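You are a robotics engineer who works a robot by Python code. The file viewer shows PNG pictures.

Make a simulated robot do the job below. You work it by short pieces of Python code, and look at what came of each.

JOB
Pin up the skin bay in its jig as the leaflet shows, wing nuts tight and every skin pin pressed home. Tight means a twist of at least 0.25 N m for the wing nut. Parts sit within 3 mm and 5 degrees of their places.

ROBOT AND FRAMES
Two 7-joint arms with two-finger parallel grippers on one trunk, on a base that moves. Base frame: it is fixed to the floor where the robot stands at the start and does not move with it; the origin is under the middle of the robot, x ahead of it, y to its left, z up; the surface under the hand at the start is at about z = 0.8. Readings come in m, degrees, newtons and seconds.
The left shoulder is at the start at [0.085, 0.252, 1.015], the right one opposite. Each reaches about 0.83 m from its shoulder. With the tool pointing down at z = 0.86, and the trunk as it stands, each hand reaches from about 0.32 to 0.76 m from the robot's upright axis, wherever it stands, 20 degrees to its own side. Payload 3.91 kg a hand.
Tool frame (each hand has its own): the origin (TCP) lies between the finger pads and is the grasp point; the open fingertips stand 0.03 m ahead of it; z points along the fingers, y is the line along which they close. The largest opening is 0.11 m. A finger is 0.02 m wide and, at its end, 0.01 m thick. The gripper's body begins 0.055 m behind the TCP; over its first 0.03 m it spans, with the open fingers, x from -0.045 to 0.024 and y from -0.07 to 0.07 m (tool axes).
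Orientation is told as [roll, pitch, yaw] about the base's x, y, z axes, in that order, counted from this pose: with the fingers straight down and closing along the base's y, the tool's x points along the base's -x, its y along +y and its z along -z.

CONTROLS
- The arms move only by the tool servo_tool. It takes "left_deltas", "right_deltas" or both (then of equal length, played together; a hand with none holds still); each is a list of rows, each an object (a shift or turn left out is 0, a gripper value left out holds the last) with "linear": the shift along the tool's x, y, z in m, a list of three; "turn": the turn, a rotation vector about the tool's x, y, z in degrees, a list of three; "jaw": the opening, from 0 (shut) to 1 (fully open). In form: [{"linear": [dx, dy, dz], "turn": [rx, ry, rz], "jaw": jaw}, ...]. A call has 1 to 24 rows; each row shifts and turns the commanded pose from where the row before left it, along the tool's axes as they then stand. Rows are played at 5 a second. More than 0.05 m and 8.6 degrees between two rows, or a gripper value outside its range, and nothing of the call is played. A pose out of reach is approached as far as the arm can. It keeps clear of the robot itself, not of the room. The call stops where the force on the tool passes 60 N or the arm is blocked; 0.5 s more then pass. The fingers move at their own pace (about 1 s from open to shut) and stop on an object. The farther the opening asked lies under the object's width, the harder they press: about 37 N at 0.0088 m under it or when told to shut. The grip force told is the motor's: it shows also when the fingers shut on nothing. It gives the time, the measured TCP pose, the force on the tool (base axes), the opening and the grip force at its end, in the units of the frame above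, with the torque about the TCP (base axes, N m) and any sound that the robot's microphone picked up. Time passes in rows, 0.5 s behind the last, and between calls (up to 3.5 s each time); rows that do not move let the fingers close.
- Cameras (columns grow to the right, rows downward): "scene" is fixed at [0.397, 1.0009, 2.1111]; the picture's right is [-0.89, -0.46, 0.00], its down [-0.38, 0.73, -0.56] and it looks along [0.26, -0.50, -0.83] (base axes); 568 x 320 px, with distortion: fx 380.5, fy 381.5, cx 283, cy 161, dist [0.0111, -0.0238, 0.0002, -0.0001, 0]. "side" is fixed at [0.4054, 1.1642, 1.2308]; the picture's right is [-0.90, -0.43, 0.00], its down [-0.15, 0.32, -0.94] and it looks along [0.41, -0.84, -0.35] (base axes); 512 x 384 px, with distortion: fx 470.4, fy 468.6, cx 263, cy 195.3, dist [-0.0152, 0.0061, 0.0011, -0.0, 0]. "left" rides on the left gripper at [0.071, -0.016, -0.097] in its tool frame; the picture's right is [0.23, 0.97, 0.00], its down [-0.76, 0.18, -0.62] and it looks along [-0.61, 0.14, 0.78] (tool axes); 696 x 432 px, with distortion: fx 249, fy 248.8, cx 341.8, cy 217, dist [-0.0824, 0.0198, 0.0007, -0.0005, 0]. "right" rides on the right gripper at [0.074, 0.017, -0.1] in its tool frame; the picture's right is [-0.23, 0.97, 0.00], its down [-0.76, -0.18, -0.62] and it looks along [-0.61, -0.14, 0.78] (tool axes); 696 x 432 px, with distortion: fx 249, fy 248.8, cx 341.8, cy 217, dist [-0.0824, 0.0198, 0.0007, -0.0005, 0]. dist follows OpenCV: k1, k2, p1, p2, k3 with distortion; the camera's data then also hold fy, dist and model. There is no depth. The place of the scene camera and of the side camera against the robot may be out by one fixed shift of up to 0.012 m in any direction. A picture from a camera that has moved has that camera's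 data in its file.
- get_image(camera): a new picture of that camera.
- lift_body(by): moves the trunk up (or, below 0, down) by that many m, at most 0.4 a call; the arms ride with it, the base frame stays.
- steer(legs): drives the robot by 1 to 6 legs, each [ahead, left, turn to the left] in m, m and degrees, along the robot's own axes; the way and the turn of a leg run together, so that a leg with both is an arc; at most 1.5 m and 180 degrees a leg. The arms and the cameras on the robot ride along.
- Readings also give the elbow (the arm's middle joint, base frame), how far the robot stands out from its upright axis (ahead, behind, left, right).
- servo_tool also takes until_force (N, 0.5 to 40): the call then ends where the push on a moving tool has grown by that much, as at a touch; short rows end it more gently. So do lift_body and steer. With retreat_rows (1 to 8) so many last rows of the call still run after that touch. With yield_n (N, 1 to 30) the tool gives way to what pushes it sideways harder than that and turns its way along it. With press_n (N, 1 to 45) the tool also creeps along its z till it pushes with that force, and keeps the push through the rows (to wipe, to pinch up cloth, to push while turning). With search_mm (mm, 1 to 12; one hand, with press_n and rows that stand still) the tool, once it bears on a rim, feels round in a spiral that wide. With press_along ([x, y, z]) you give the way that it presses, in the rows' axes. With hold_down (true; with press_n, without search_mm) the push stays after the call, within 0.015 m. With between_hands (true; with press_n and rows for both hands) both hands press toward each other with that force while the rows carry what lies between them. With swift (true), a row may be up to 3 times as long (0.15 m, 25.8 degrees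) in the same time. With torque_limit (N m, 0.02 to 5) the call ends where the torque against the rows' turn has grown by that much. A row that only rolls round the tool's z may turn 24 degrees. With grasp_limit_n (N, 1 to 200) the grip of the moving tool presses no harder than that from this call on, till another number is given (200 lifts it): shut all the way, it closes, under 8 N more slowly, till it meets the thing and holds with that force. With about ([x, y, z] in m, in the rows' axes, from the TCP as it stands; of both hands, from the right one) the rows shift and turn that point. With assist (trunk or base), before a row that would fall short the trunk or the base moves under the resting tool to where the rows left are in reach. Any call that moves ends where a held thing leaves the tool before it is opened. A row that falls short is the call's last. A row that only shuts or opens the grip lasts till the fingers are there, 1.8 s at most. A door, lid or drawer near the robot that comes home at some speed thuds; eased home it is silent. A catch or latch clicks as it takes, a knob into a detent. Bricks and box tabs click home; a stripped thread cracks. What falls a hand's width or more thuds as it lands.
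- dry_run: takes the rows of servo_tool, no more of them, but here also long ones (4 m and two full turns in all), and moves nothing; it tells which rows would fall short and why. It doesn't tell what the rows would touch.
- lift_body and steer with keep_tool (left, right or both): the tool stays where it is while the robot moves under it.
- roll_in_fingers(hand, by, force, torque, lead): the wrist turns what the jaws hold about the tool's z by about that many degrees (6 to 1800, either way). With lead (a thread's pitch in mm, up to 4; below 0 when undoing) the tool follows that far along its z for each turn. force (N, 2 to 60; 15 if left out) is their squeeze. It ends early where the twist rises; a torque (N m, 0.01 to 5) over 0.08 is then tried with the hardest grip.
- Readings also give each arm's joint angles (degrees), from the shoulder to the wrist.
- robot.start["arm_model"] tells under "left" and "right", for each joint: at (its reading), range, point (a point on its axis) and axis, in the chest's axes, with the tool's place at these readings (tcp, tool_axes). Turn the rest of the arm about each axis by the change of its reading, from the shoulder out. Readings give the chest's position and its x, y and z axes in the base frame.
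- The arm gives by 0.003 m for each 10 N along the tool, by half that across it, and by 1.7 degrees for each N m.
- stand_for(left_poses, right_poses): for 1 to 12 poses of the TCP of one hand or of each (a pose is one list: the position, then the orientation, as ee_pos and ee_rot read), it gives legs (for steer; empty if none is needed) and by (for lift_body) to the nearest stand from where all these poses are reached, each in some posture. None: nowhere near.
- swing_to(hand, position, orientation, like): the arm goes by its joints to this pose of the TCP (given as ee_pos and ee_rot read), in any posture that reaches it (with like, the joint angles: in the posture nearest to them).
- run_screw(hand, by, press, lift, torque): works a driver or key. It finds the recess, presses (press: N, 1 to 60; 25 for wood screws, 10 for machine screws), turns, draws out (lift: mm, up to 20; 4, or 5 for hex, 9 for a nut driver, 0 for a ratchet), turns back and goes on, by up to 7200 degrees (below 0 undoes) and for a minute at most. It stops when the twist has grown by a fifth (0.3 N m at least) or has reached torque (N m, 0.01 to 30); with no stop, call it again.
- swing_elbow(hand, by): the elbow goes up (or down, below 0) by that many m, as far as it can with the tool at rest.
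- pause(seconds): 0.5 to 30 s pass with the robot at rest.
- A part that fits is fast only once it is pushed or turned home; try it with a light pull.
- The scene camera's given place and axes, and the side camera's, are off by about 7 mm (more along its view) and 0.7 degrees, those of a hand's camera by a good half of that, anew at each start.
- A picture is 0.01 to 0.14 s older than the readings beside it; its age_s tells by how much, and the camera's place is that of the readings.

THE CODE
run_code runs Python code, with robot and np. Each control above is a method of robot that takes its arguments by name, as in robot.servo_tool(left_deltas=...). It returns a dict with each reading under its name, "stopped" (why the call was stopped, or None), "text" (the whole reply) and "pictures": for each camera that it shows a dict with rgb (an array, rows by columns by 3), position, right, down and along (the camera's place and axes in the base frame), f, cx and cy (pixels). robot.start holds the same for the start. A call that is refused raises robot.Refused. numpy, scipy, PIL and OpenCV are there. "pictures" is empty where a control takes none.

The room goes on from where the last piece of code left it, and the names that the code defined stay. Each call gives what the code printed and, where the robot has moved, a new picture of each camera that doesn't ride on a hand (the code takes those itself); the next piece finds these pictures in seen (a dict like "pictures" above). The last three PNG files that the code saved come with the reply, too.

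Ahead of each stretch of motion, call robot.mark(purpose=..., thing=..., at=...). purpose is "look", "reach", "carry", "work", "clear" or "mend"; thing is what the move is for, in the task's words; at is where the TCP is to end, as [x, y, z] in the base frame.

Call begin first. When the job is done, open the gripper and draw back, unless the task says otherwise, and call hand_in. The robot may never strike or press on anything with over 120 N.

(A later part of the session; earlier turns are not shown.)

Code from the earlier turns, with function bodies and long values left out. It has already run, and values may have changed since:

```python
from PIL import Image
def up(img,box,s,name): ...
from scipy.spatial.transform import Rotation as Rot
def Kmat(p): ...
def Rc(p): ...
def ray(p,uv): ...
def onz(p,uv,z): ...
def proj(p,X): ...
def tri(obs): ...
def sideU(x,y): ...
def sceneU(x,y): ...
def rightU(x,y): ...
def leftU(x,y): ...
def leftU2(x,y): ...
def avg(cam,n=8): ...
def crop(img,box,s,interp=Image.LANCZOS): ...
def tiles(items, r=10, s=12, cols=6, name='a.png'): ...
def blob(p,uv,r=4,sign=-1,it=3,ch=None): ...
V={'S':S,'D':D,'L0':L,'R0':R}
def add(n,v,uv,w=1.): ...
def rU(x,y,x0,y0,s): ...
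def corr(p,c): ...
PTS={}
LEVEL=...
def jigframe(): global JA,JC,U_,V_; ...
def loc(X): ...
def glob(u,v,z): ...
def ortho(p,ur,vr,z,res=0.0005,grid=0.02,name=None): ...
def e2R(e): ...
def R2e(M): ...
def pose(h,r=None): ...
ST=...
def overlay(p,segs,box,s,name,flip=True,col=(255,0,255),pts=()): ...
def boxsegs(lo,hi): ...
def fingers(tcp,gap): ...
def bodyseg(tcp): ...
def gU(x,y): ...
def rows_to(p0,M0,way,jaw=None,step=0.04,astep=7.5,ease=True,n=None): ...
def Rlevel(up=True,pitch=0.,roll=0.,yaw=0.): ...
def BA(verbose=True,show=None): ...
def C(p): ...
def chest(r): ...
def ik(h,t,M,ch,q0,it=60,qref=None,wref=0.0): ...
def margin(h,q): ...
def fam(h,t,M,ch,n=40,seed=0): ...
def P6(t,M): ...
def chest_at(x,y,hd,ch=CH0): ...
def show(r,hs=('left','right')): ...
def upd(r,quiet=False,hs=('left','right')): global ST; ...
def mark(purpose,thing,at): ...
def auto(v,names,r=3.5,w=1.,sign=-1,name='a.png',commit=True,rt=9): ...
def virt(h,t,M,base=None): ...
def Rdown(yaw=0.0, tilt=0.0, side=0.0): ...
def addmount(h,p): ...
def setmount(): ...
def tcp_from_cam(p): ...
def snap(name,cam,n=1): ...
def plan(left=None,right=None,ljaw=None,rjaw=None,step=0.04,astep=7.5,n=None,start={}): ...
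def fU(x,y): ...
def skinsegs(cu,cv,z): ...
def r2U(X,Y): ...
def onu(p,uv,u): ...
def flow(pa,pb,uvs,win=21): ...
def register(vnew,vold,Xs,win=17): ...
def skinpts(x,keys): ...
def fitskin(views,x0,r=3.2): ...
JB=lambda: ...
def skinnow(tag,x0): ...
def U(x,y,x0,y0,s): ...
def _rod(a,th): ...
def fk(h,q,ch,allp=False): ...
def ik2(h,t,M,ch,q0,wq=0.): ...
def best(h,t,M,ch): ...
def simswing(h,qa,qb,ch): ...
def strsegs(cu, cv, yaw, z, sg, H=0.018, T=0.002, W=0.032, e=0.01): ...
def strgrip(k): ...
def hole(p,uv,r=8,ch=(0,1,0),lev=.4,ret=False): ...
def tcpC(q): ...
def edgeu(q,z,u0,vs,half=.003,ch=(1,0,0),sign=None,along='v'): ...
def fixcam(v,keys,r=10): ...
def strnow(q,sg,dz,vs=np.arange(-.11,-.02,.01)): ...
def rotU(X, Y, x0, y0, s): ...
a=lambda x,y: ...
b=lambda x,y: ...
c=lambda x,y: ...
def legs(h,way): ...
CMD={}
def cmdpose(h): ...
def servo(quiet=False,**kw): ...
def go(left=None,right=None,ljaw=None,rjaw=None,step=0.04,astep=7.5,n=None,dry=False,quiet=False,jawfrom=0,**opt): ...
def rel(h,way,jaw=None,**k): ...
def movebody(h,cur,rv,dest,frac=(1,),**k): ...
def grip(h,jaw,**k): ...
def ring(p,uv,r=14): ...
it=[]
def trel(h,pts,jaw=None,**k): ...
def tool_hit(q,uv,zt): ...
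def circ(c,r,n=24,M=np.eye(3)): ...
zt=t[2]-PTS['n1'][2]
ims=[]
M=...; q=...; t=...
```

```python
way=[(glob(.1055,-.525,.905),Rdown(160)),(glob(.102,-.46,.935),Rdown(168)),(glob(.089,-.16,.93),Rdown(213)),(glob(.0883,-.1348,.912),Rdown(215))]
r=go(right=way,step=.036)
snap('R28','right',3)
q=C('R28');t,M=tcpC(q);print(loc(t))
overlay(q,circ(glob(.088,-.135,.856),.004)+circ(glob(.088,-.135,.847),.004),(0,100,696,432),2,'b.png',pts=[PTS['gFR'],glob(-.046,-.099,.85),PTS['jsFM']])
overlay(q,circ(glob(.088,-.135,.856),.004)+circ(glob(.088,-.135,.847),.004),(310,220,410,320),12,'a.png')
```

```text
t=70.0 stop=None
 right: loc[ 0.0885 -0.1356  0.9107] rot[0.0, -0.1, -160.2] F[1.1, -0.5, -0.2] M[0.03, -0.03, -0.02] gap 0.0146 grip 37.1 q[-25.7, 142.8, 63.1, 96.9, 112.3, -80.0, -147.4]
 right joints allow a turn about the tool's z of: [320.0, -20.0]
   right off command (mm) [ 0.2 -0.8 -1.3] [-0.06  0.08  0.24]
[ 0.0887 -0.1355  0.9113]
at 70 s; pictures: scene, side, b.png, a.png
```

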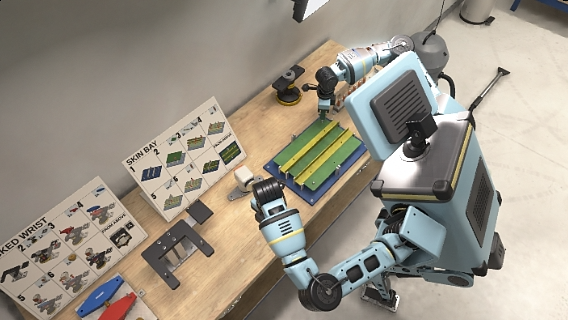

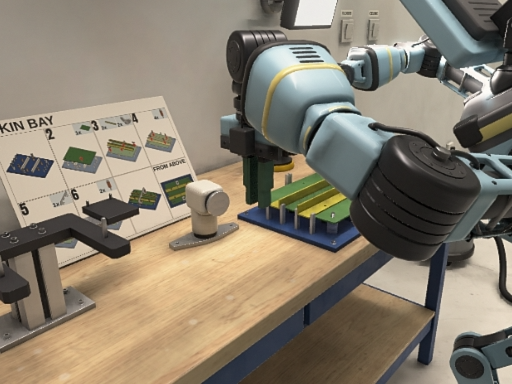

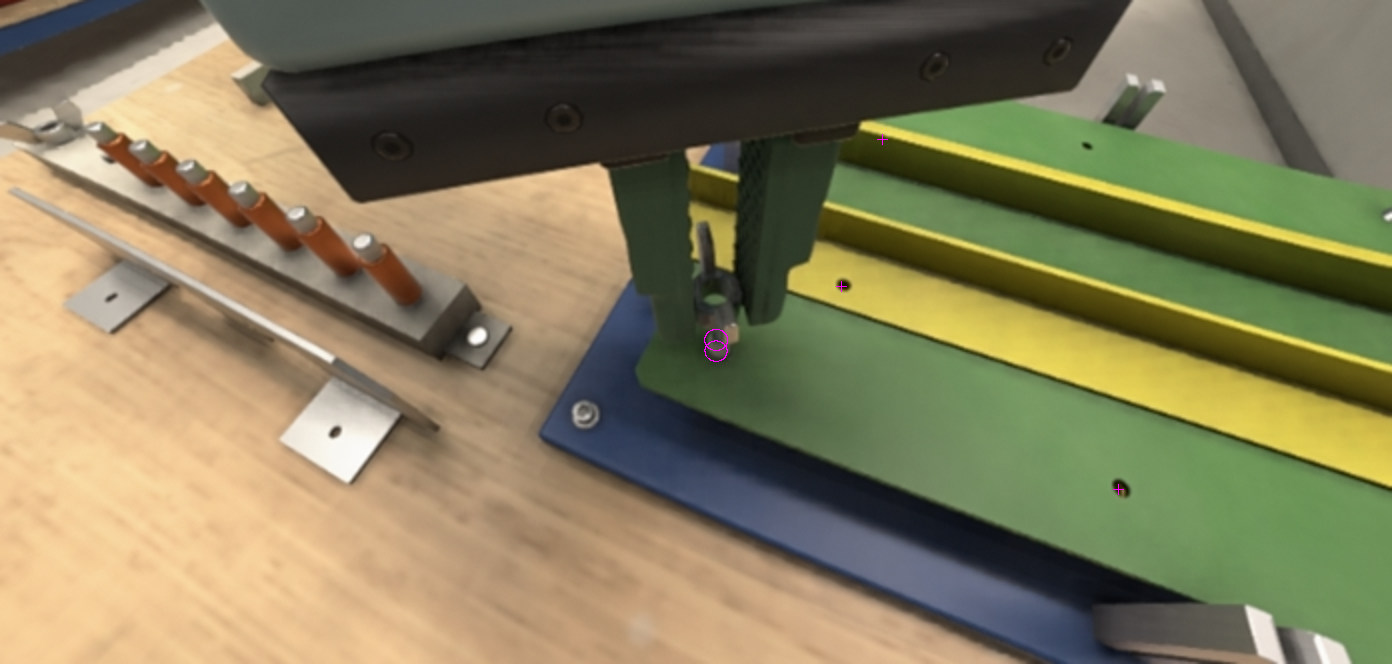

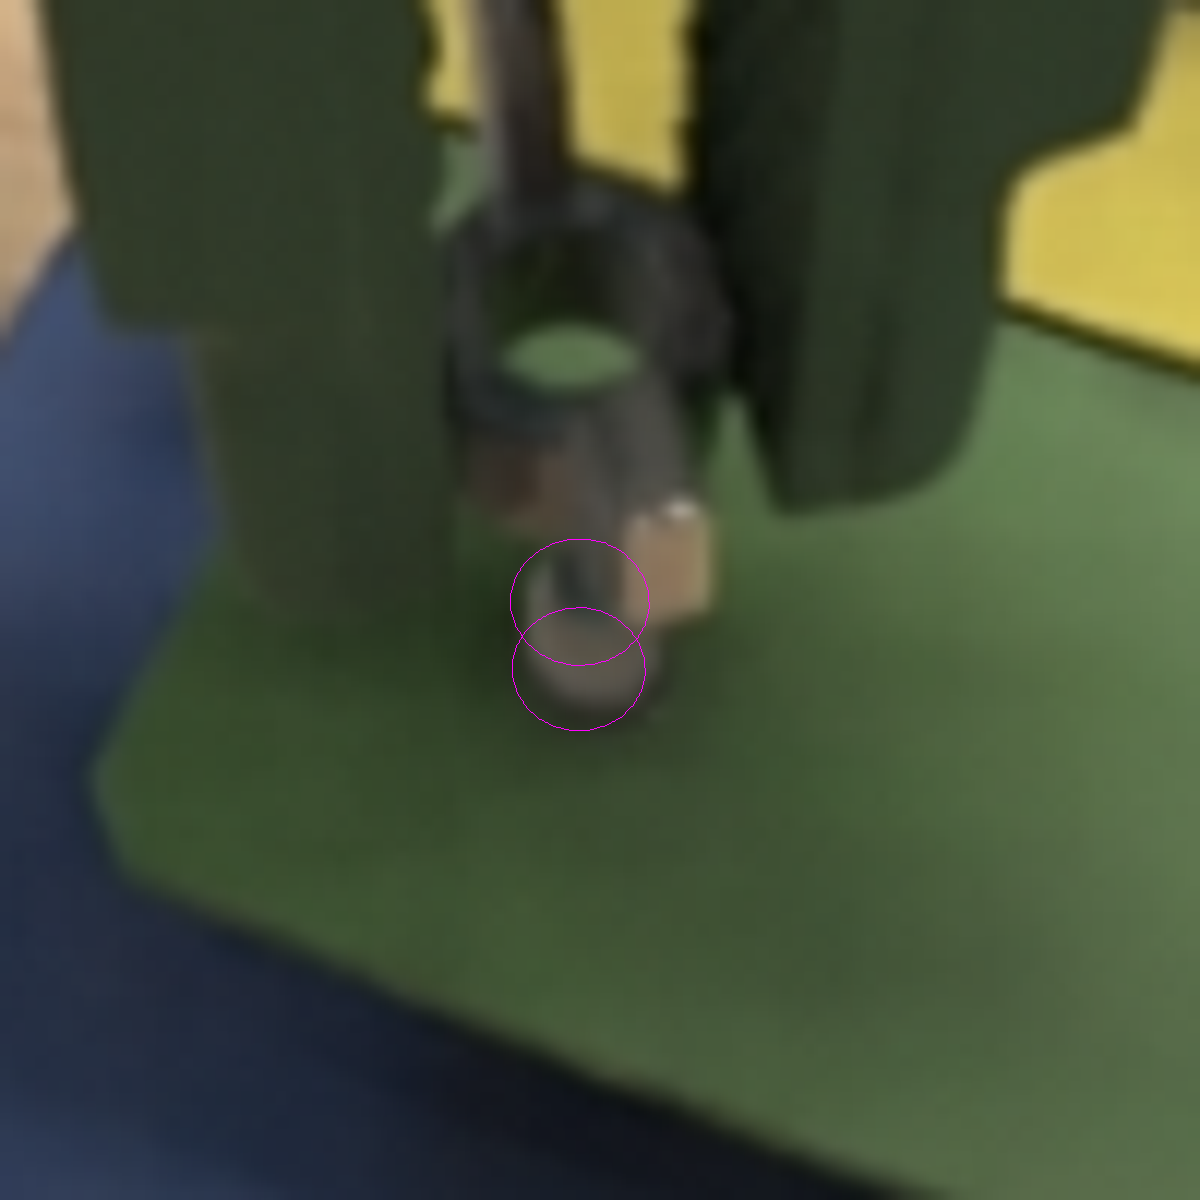

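```python
it=[]
for k,r_ in(('gFR',8),('jsFM',9),('jsNM',6)):
    u0=proj(C('R28'),PTS[k])[0];uv=hole(V['R28'],u0,r_);add(k,'R28',uv);it.append((k+str((uv-u0).round(1)),V['R28'],uv))
for v in('L21',):
    for k in('gFR','jsNM','jsFM'):
        u0=proj(C(v),PTS[k])[0];uv=hole(V[v],u0+[1,3],11);add(k,v,uv)
for n,xy in {'pin1':(364,242),'pin2':(296,213),'pin3':(238,188),'pin4':(187,165),'pin5':(139,146),'pin6':(95,127)}.items(): add(n,'R28',rU(*xy,0,100,2),.3);it.append((n,V['R28'],rU(*xy,0,100,2)))
for n,xy in {'fNL':(1157,84),'fNR':(1130,78)}.items(): add(n,'R28',rU(*xy,0,100,2),.3)
for n,xy in {'tabL':(335,432),'tabR':(111,297)}.items():
    uv=hole(V['R28'],rU(*xy,0,100,2),7,(.33,.33,.33));add(n,'R28',uv);PTS[n]=onz(C('R28'),uv,.8028);it.append((n,V['R28'],uv))
LEVEL[7]+=['tabL','tabR']
tiles(it,r=11,s=7,cols=8)
BA(show=['gFR','jsFM','jsNM','jsFR','tabL','tabR','pin1','pin2','pin3','pin6','fNL','fNR'])
q=C('R28');t,M=tcpC(q);print(loc(t),R2e(M))
g=dict(q,rgb=(255*(q['rgb']/255.)**.6).astype(np.uint8))
overlay(g,circ(glob(.088,-.135,.856),.004)+circ(glob(.088,-.135,.847),.004),(335,245,385,295),22,'b.png')
```

```text
scene [-10.   -0.9 -17.8] [ 0.52 -0.53  0.39] sd [8.3 8.2 4.4] [0.3  0.31 0.17]
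side [ -0.8 -12.6   8.4] [-0.2   0.39  0.62] sd [1.7 2.1 2.5] [0.11 0.09 0.1 ]
left [ -0.   -5.9 -13.6] [-0.38 -0.03 -0.2 ] sd [0.2 0.4 0.5] [0.09 0.06 0.06]
right [ 1.5  0.9 -2.1] [-0.2   0.38  0.11] sd [0.3 0.4 0.5] [0.09 0.07 0.06]
L0 [-0.1  0.4 -0.6] [-0.14 -0.02 -0.03]
L1 [ 0.1 -0.1  0. ] [ 0.04  0.04 -0.01]
L10 [-0.2 -0.2 -0.2] [ 0.03 -0.02 -0.01]
L12 [0.8 0.1 0.2] [0.   0.07 0.06]
L2 [0.6 0.1 0.1] [-0.02  0.03 -0.  ]
L21 [ 0.  -0.4 -0.6] [ 0.05 -0.01  0.04]
L9 [0.2 0.1 0. ] [-0.01  0.04  0.02]
R0 [-0.1  0.2 -0.2] [-0.07 -0.01  0.02]
R1 [ 0.1 -0.1  0.2] [ 0.04  0.02 -0.02]
R2 [-0.2 -0.1 -0.1] [ 0.02 -0.05 -0.02]
R24 [-0.1 -0.3  0. ] [ 0.03 -0.01  0.01]
R28 [ 0.  -0.1  0.3] [ 0.04  0.03 -0.01]
R9 [ 0.2  0.1 -0. ] [-0.01  0.01  0.02]
fNL [-0.1187  0.0263  0.8699] [0.5 0.5 0.7] {'S': 0.0, 'D': 0.2, 'L0': 0.3, 'L2': 0.3, 'L12': 0.5, 'R28': 0.6}
fNR [-0.1187  0.0139  0.8699] [0.6 0.5 0.7] {'S': 0.2, 'L0': 0.5, 'L2': 0.4, 'L12': 0.6, 'R28': 0.9}
gFR [ 0.0459 -0.0991  0.85  ] [0.3 0.3 0.7] {'R28': 0.0, 'L21': 0.0}
jsFM [0.0861 0.0006 0.8474] [0.3 0.3 0.6] {'L2': 0.3, 'D8': 0.4, 'L12': 0.3, 'R28': 0.1, 'L21': 0.3}
jsFR [ 0.0464 -0.0995  0.8474] [0.5 0.4 0.6] {'L2': 0.2}
jsNM [-0.0855  0.0008  0.8473] [0.3 0.3 0.6] {'L2': 0.3, 'D8': 0.0, 'L12': 0.2, 'R28': 0.4, 'L21': 0.2}
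pin1 [ 0.1058 -0.2792  0.862 ] [0.7 0.8 0.6] {'D': 0.1, 'L0': 0.2, 'R28': 0.4}
pin2 [ 0.1062 -0.3191  0.862 ] [0.6 0.6 0.6] {'D': 0.2, 'L0': 0.1, 'R9': 0.3, 'R28': 0.6}
pin3 [ 0.1058 -0.3595  0.862 ] [0.6 0.6 0.6] {'D': 0.3, 'L0': 0.3, 'R0': 0.3, 'R9': 0.9, 'R28': 0.6}
pin6 [ 0.1058 -0.4794  0.862 ] [0.6 0.6 0.6] {'D': 0.2, 'L0': 0.3, 'R0': 0.5, 'R2': 0.5, 'R9': 0.6, 'R28': 0.2}
tabL [ 0.1676 -0.2786  0.803 ] [0.5 0.8 0.8] {'R28': 0.0}
tabR [ 0.1674 -0.4501  0.803 ] [0.7 1.4 0.8] {'R28': 0.0}
cost 88.14228464835392 JC [0.716  0.1149 0.843 ] -15.445610842018416
[ 0.0889 -0.1357  0.9109] [   0.1395   -0.0558 -160.1965]
at 70 s; pictures: a.png, b.png
```

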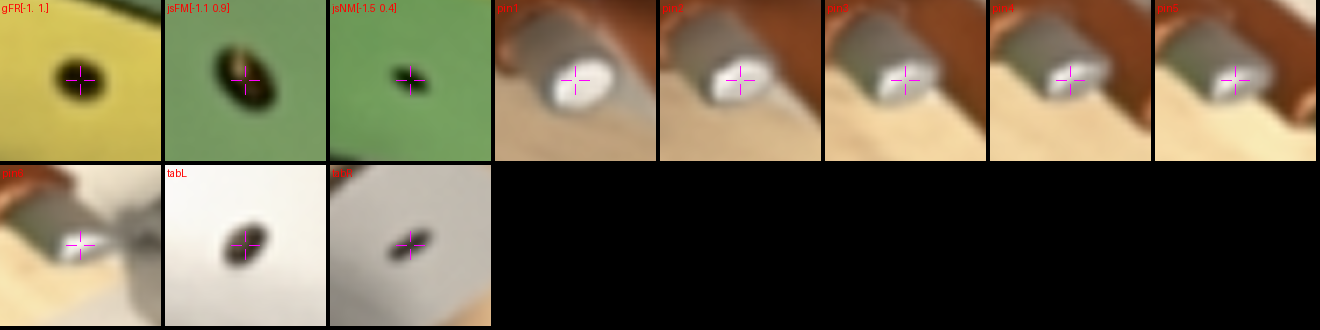

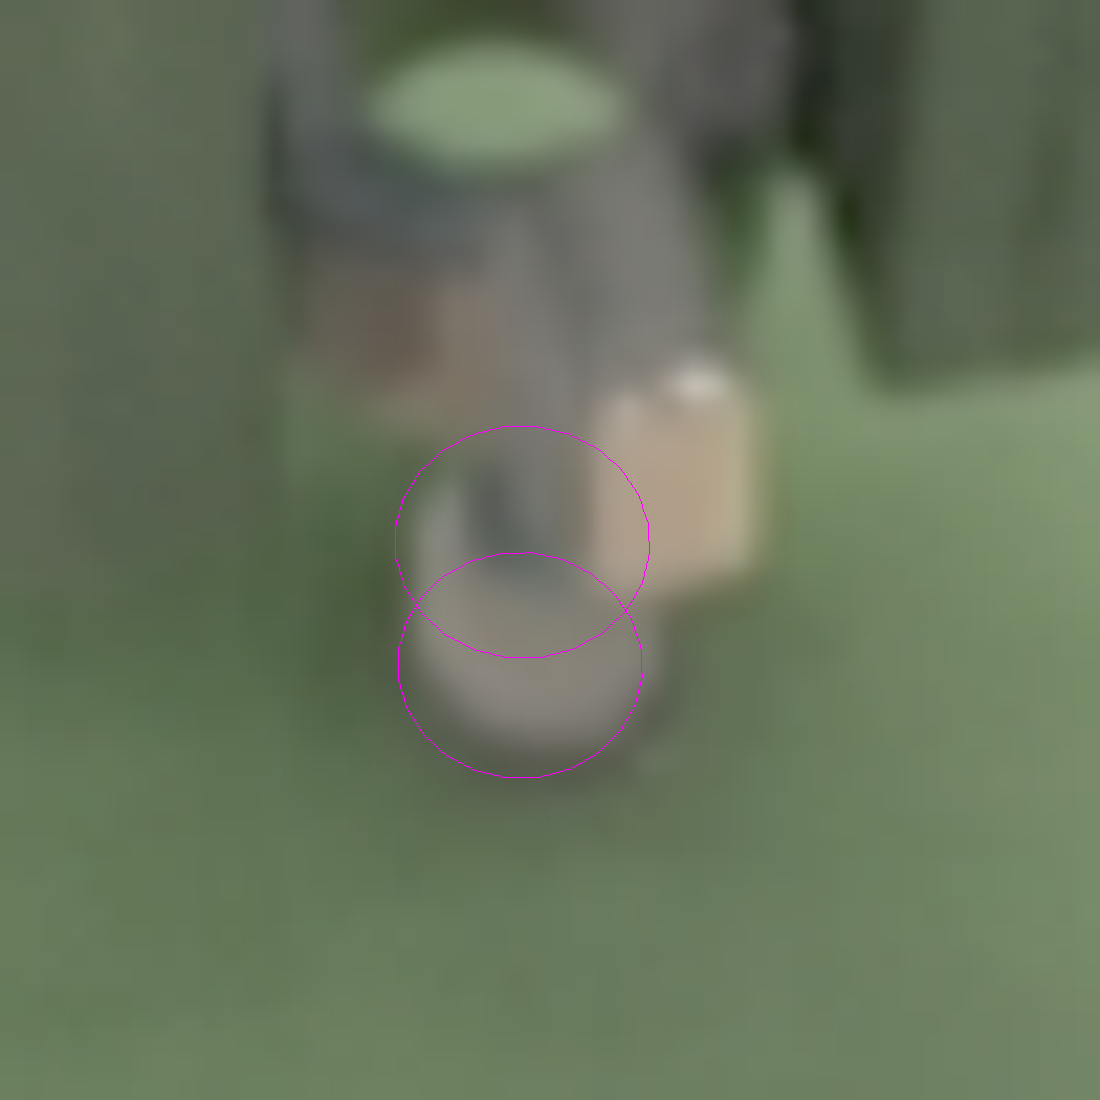

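```python
r=rel('right',[(-.0012,.0006,-.012),(-.0012,.0006,-.032)],step=.003,until_force=3)
def look(v,keys,rr=9,name='a.png',stud=None):
    snap(v,'right',2);q,it=fixcam(v,keys,r=rr);t,M=tcpC(q)
    print('tcp',loc(t),'tip',loc(t+M@[0,0,.033]),'rot',R2e(M).round(2))
    g=dict(q,rgb=(255*(q['rgb']/255.)**.7).astype(np.uint8))
    if name: overlay(g,circ(t+M@[0,0,.0224],.004,M=M),(290,190,430,310),8,name)
    return q,t,M
q,t,M=look('R29',['gFR','jsFM'])
```

```text
t=72.7 stop=stopped in row 11 (right hand): the force on the tool changed by as much as was asked; the commanded pose now lies on the row's line, as far along as the tool got
 right: loc[ 0.0867 -0.1353  0.8872] rot[-0.1, -0.1, -160.2] F[0.3, 0.4, -1.0] M[0.02, -0.03, 0.01] gap 0.0146 grip 37.2 q[-27.4, 142.8, 61.9, 98.2, 110.6, -77.4, -146.4]
 right joints allow a turn about the tool's z of: [320.0, -30.0]
 stopped in row 11 (right hand): the force on the tool changed by as much as was asked; the commanded pose now lies on the row's line, as far along as the tool got
cam fix [-0.2 -1.3 -0.8] [ 0.11 -0.05  0.01] res px [ 0.1 -0.1 -0.1 -0. ]
tcp [ 0.0872 -0.135   0.888 ] tip [ 0.0872 -0.135   0.855 ] rot [   0.13   -0.01 -160.28]
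at 73 s; pictures: scene, side, a.png
```

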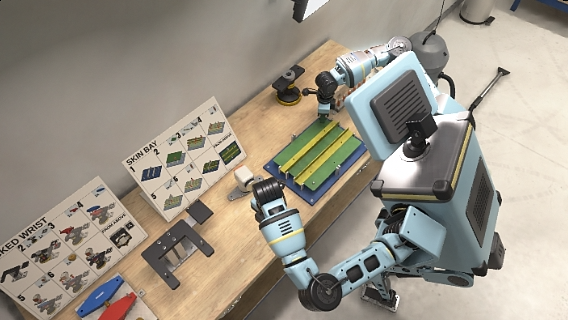

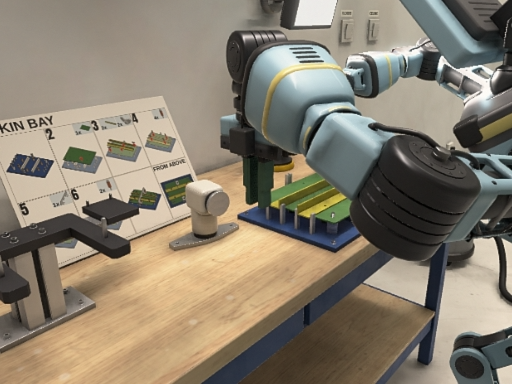

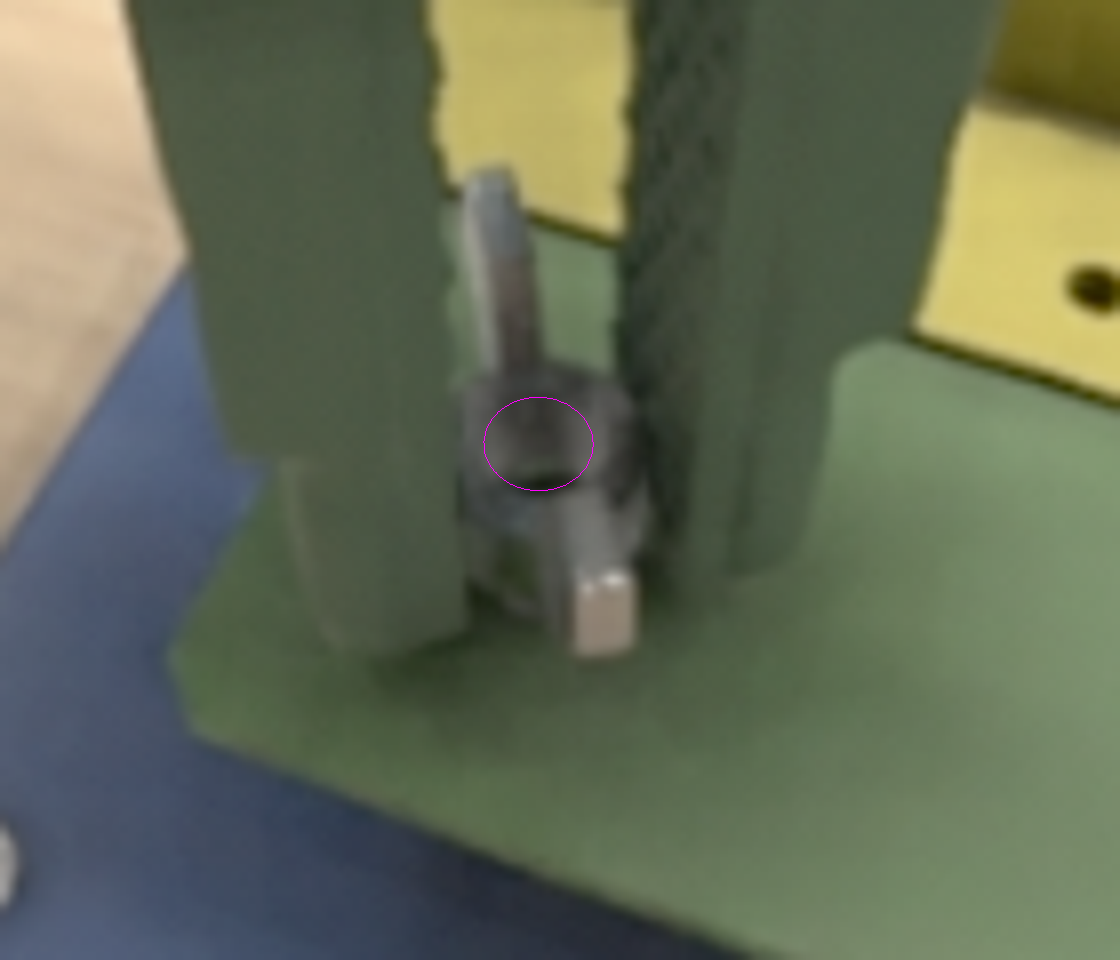

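```python
mark('work','wing nut',glob(.0876,-.135,.881))
z0=loc(ST['right_ee_pos'])[2]
r=servo(right_deltas=[{'turn':[0,0,20]}]*15,press_n=5,torque_limit=.2)
snap('R30','right',2)
q=C('R30');t,M=tcpC(q);print(loc(t))
overlay(dict(q,rgb=(255*(q['rgb']/255.)**.7).astype(np.uint8)),circ(t+M@[0,0,.0224],.004,M=M),(290,190,430,310),8,'a.png')
```

```text
t=76.6 stop=None
 right: loc[ 0.0859 -0.1351  0.8843] rot[0.2, 0.0, -100.5] F[1.6, 2.3, 5.1] M[-0.04, 0.06, 0.05] gap 0.0146 grip 37.4 q[-18.9, 147.9, 48.3, 98.4, 118.9, -68.1, 150.0]
 right joints allow a turn about the tool's z of: [20.0, -330.0]
[ 0.0869 -0.1338  0.884 ]
at 77 s; pictures: scene, side, a.png
```

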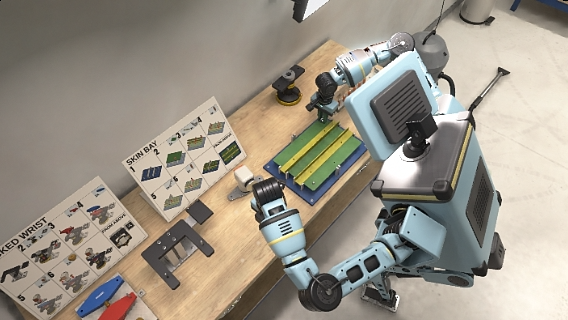

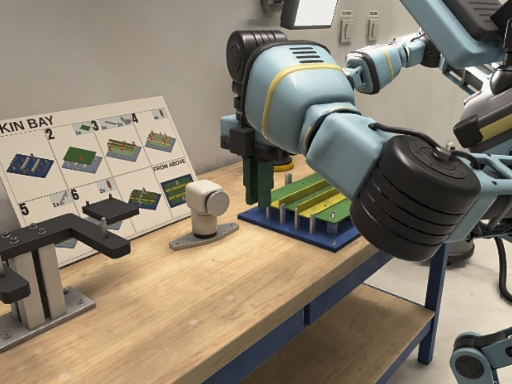

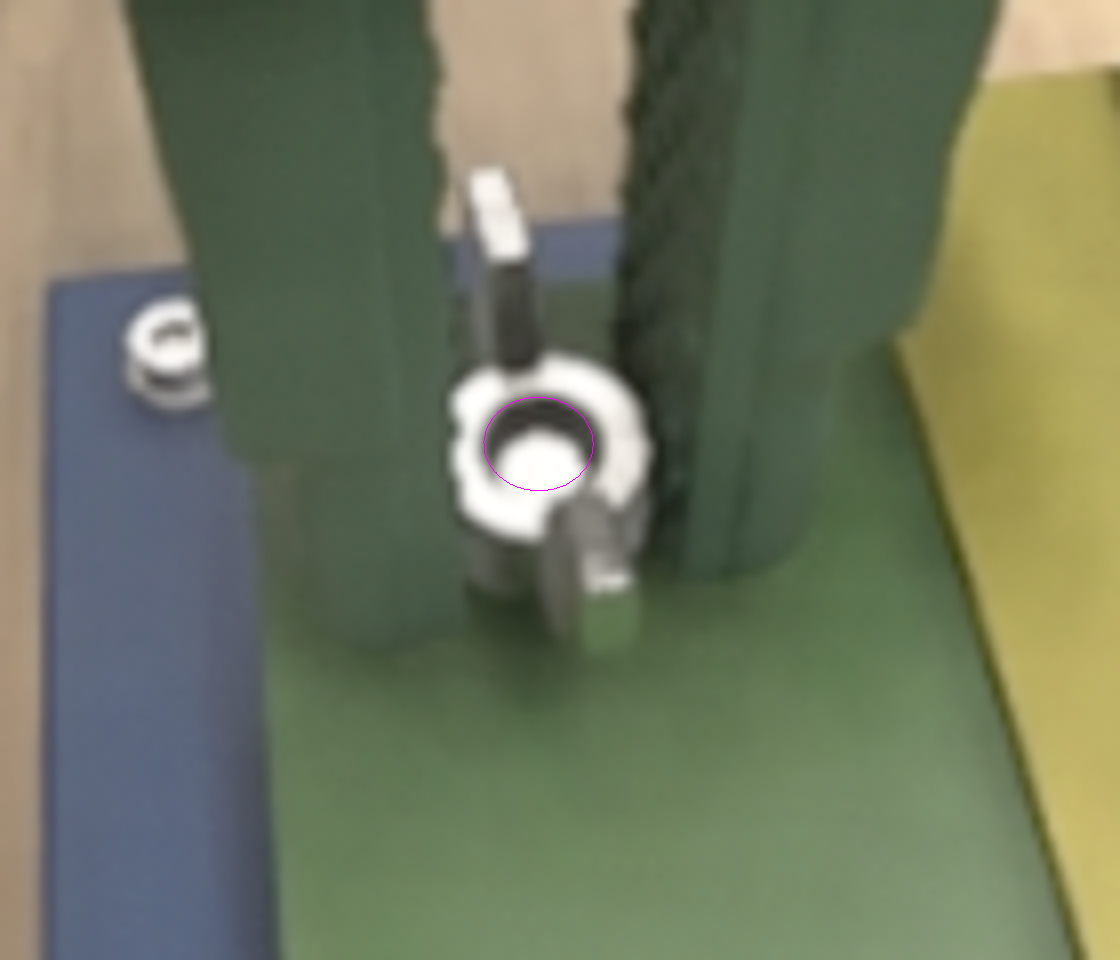

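```python
def stroke(back=180,fwd=180,rate=22.5,tl=.15,shift=(0,0,0),press=4,quiet=False):
    t,M=cmdpose('right');d=M.T@(JB()@np.array(shift,float))
    n=int(np.ceil(back/24))
    rows=[{'jaw':.41}]+[{'turn':[0,0,-back/n]} for i in range(n)]
    if np.linalg.norm(d)>0:
        Mb=Rot.from_euler('z',-back,degrees=True).as_matrix();rows.append({'linear':list(map(float,Mb.T@d))})
    else: rows.append({})
    rows.append({'jaw':0})
    r=servo(quiet,right_deltas=rows)
    if r['stopped']: return r
    n=int(np.ceil(fwd/rate))
    return servo(quiet,right_deltas=[{'turn':[0,0,fwd/n]} for i in range(n)],press_n=press,torque_limit=tl)
F=np.array(ST['right_ft_force']);print(F@JB())
r=stroke(shift=(.0003,.0003,0))
snap('R31','right',1)
q=C('R31');t,M=tcpC(q);print(loc(t))
overlay(dict(q,rgb=(255*(q['rgb']/255.)**.7).astype(np.uint8)),circ(t+M@[0,0,.0224],.004,M=M),(290,190,430,310),8,'a.png')
```

```text
[0.9297 2.6431 5.1   ]
t=80.4 stop=None
 right: loc[ 0.088  -0.136   0.8811] rot[-0.1, 0.2, 79.7] F[-1.3, 0.1, 1.3] M[-0.07, -0.02, 0.01] gap 0.0146 grip 37.3 q[-34.8, 140.3, 71.9, 98.5, 104.5, -83.2, -24.1]
 right joints allow a turn about the tool's z of: [200.0, -150.0]
   right off command (mm) [ 1.7 -1.2 -3.2] [-0.21  0.08  0.2 ]
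t=83.0 stop=None
 right: loc[ 0.0862 -0.1334  0.8814] rot[0.1, 0.2, -100.6] F[-0.2, 4.6, 3.0] M[0.02, 0.08, -0.02] gap 0.0146 grip 37.2 q[-19.2, 147.7, 48.7, 98.4, 118.7, -68.1, 150.1]
 right joints allow a turn about the tool's z of: [20.0, -330.0]
[ 0.0856 -0.1334  0.8809]
at 83 s; pictures: scene, side, a.png
```

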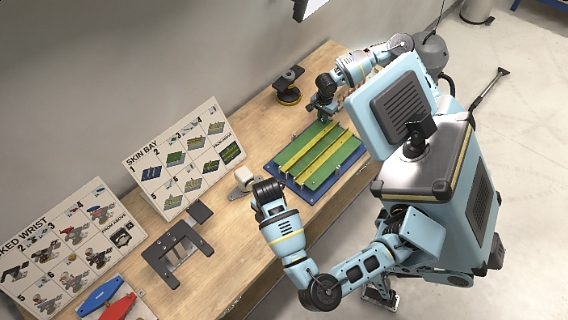

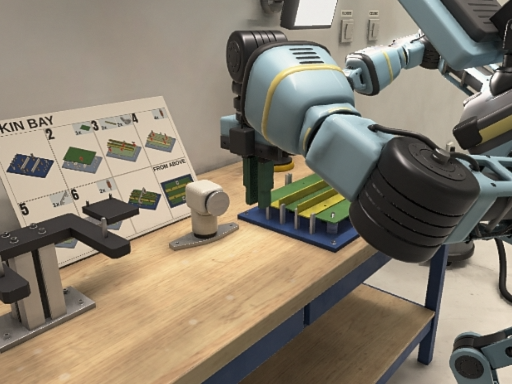

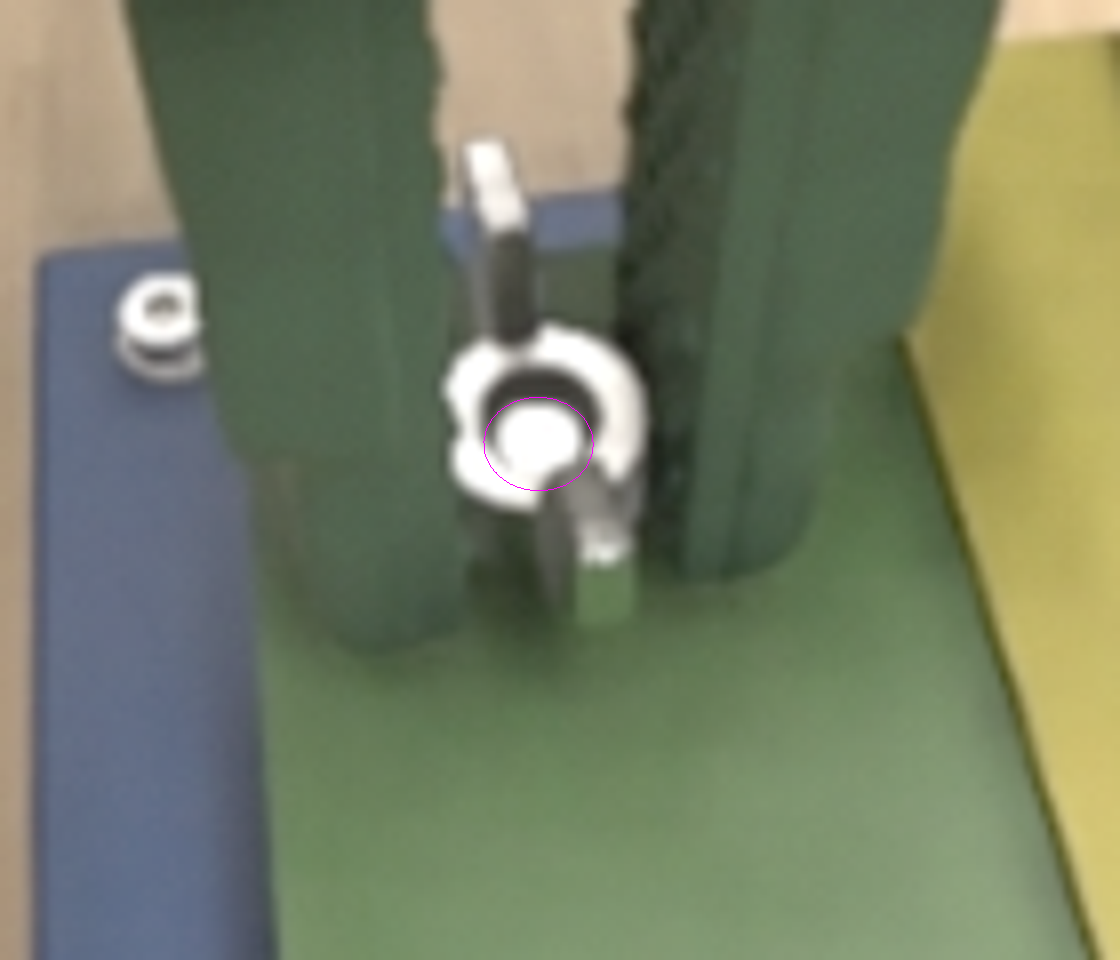

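```python
def stroke(back=180,fwd=180,rate=22.5,tl=.12,shift=(0,0,0),lim=15,quiet=False,lead=.00125):
    t,M=cmdpose('right');d=M.T@(JB()@np.array(shift,float))
    n=int(np.ceil(back/24))
    rows=([{'linear':list(map(float,d))}] if np.linalg.norm(d)>0 else [])+[{'jaw':.41}]+[{'turn':[0,0,-back/n]} for i in range(n)]+[{},{'jaw':0}]
    r=servo(quiet,right_deltas=rows,grasp_limit_n=lim)
    if r['stopped']: return r
    n=int(np.ceil(fwd/rate))
    return servo(quiet,right_deltas=[{'turn':[0,0,fwd/n]} for i in range(n)],torque_limit=tl)
def nutpic(v,name='a.png'):
    snap(v,'right',1);q=C(v);t,M=tcpC(q)
    return overlay(dict(q,rgb=(255*(q['rgb']/255.)**.7).astype(np.uint8)),circ(t+M@[0,0,.0224],.004,M=M),(290,190,430,310),8,name)
r=stroke(shift=(-.0009,.0013,.0035))
nutpic('R32')
```

```text
t=87.8 stop=None
 right: loc[ 0.0858 -0.1343  0.8822] rot[-0.2, 0.0, 79.9] F[0.2, 0.5, 0.1] M[-0.01, -0.01, -0.02] gap 0.0148 grip 13.8 q[-36.6, 140.0, 74.2, 98.4, 103.4, -84.5, -23.9]
 right joints allow a turn about the tool's z of: [200.0, -150.0]
   right off command (mm) [ 0.5 -2.2 -2.7] [-0.19 -0.12  0.5 ]
t=89.9 stop=None
 right: loc[ 0.0882 -0.1339  0.8822] rot[0.0, 0.2, -100.6] F[0.9, 2.4, 0.7] M[-0.01, -0.02, 0.05] gap 0.0148 grip 14.5 q[-25.7, 143.6, 58.5, 98.4, 112.1, -74.6, 153.3]
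 right joints allow a turn about the tool's z of: [20.0, -330.0]
   right off command (mm) [ 2.9 -1.8 -2.7] [-0.01  0.1   0.  ]
at 90 s; pictures: scene, side, a.png
```

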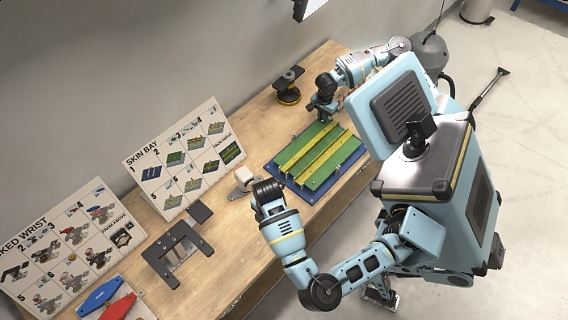

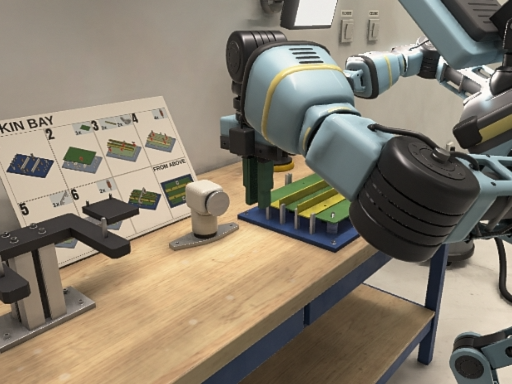

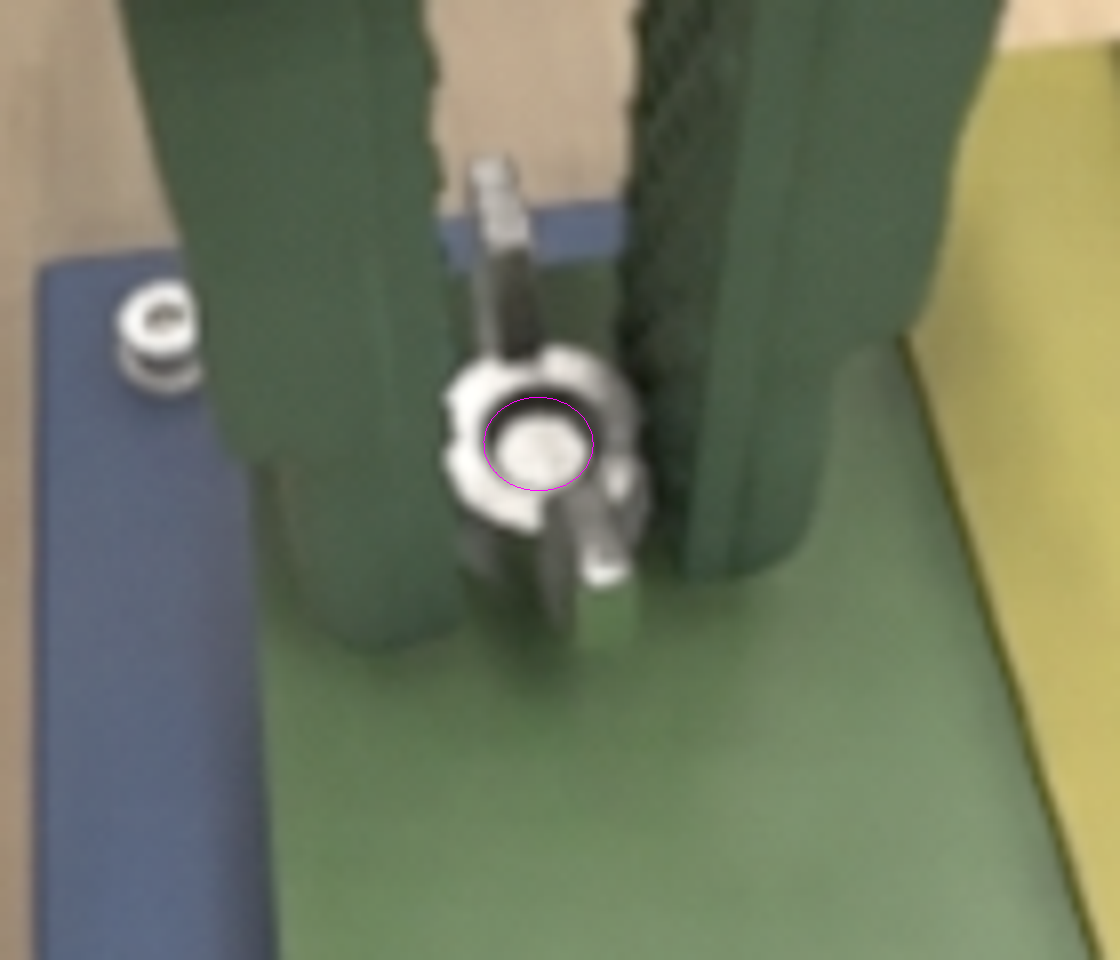

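```python
CMD['right']=(glob(.0868,-.1342,.8822),CMD['right'][1])
ims=[]
for i in range(6):
    r=stroke(quiet=True);show(r,['right'])
    ims.append(np.array(nutpic('R33_%d'%i,None))[130:700,350:730])
    if r['stopped']: break
Image.fromarray(np.hstack(ims)).save('a.png')
```

```text
t=96.8 stop=None
 right: loc[ 0.0881 -0.1336  0.8821] rot[0.2, -0.2, -100.3] F[2.2, 1.7, -3.8] M[0.03, -0.08, -0.02] gap 0.0148 grip 13.7 q[-25.1, 143.6, 59.1, 98.6, 111.9, -75.5, 153.5]
 right joints allow a turn about the tool's z of: [20.0, -330.0]
t=104.0 stop=None
 right: loc[ 0.0874 -0.134   0.8803] rot[0.1, 0.2, -100.5] F[2.6, 1.0, 0.4] M[0.06, -0.03, 0.01] gap 0.015 grip 14.4 q[-24.6, 143.6, 58.7, 98.7, 112.5, -75.1, 153.3]
 right joints allow a turn about the tool's z of: [20.0, -330.0]
t=110.8 stop=None
 right: loc[ 0.0877 -0.1331  0.8824] rot[0.1, 0.0, -100.6] F[3.3, 1.4, -0.4] M[0.04, -0.04, 0.03] gap 0.015 grip 13.7 q[-25.2, 143.7, 59.0, 98.5, 112.1, -75.3, 153.6]
 right joints allow a turn about the tool's z of: [20.0, -330.0]
t=117.9 stop=None
 right: loc[ 0.087  -0.1346  0.8819] rot[0.1, 0.2, -100.8] F[2.8, 0.4, 0.4] M[0.06, -0.05, 0.06] gap 0.015 grip 13.7 q[-22.9, 144.0, 57.6, 98.7, 113.6, -74.8, 153.3]
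 right joints allow a turn about the tool's z of: [20.0, -330.0]
t=124.1 stop=stopped in row 6 (right hand): the torque grew by the amount asked; the commanded pose is now the measured one
 right: loc[ 0.0872 -0.1338  0.8818] rot[-0.1, 0.1, -28.5] F[-0.5, 0.7, 0.3] M[0.05, -0.01, -0.04] gap 0.0151 grip 14.2 q[-27.8, 142.2, 64.0, 98.4, 109.8, -79.0, 82.5]
 right joints allow a turn about the tool's z of: [90.0, -250.0]
 stopped in row 6 (right hand): the torque grew by the amount asked; the commanded pose is now the measured one
at 124 s; pictures: scene, side, a.png
```

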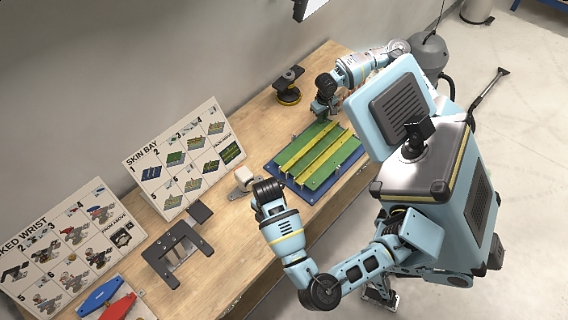

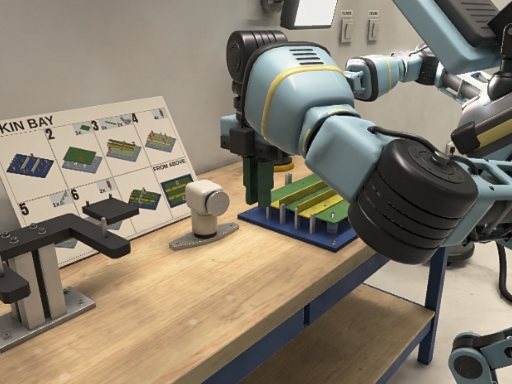

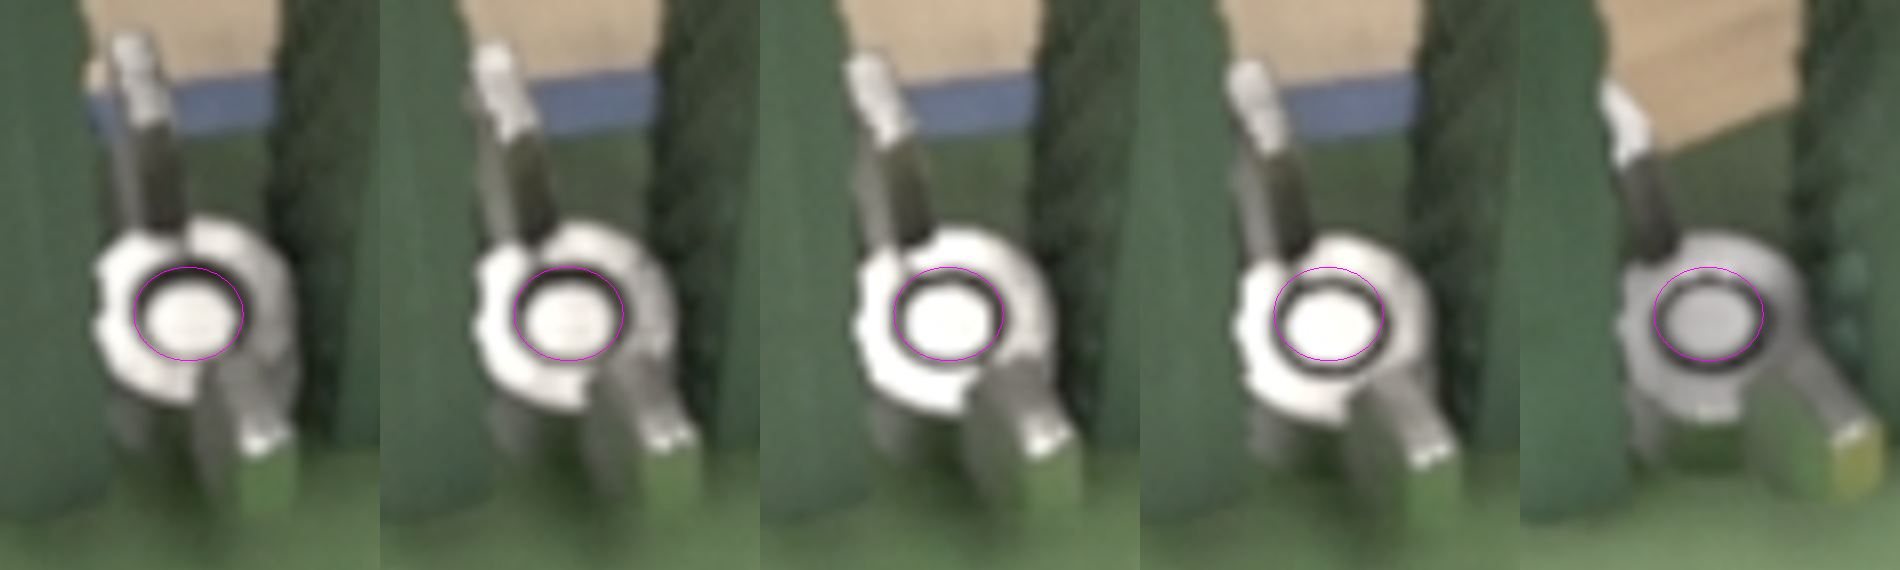

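```python
r=servo(right_deltas=[{'jaw':0},{},{}],grasp_limit_n=200)
r=servo(right_deltas=[{'turn':[0,0,2.]}]*24,torque_limit=.38)
nutpic('R34')
```

```text
t=124.8 stop=None
 right: loc[ 0.0872 -0.1338  0.8818] rot[-0.1, 0.0, -28.4] F[-0.4, 0.1, 0.2] M[0.01, 0.0, 0.02] gap 0.0145 grip 37.4 q[-27.8, 142.2, 64.0, 98.4, 109.8, -79.0, 82.5]
 right joints allow a turn about the tool's z of: [90.0, -250.0]
   right off command (mm) [0. 0. 0.] [-0.02 -0.1   0.1 ]
t=131.3 stop=None
 right: loc[ 0.0874 -0.1337  0.8817] rot[-0.1, 0.0, -76.2] F[-0.6, -0.6, 0.3] M[-0.06, -0.01, 0.3] gap 0.0148 grip 37.1 q[-27.3, 142.4, 63.4, 98.4, 110.2, -78.5, 130.0]
 right joints allow a turn about the tool's z of: [40.0, -300.0]
   right off command (mm) [ 0.2  0.1 -0.1] [ 0.03 -0.03  0.3 ]
at 131 s; pictures: scene, side, a.png
```

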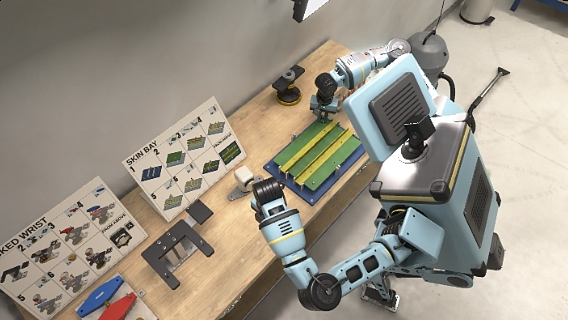

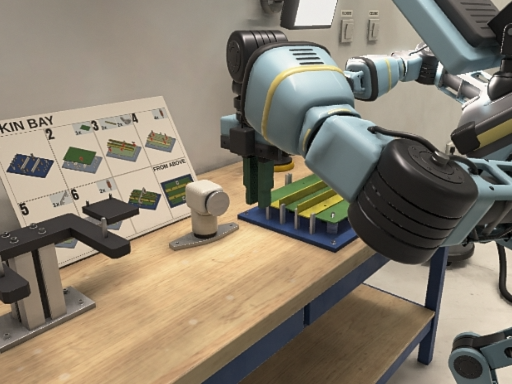

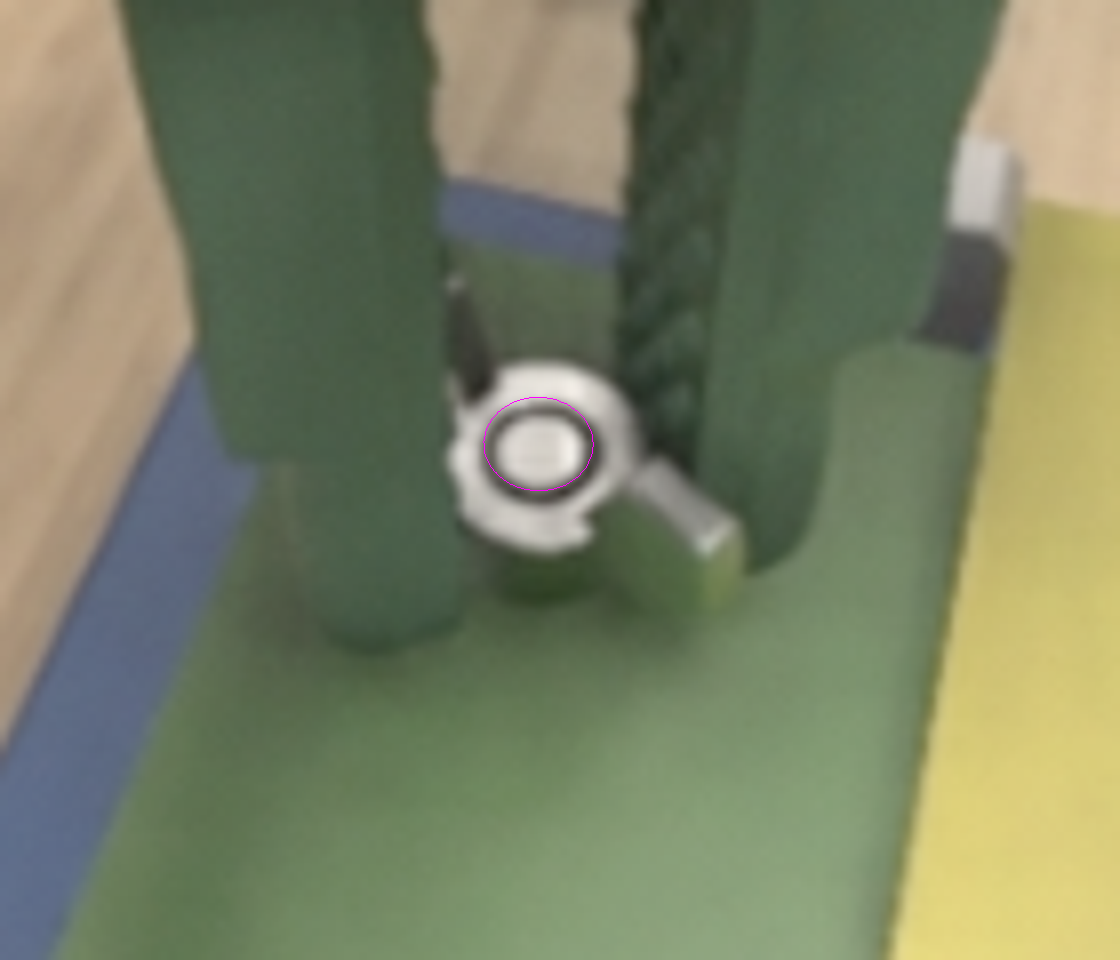

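```python
r=servo(right_deltas=[{'turn':[0,0,2.]}]*6+[{},{},{}],torque_limit=.16)
nutpic('R35')
```

```text
t=133.9 stop=None
 right: loc[ 0.0875 -0.1336  0.8817] rot[0.0, 0.2, -88.4] F[2.4, 2.1, 0.4] M[0.06, -0.21, 0.19] gap 0.0148 grip 37.2 q[-26.1, 142.8, 61.6, 98.5, 111.2, -77.4, 141.9]
 right joints allow a turn about the tool's z of: [30.0, -310.0]
   right off command (mm) [ 0.3  0.2 -0.1] [ 0.27 -0.06  0.1 ]
at 134 s; pictures: scene, side, a.png
```

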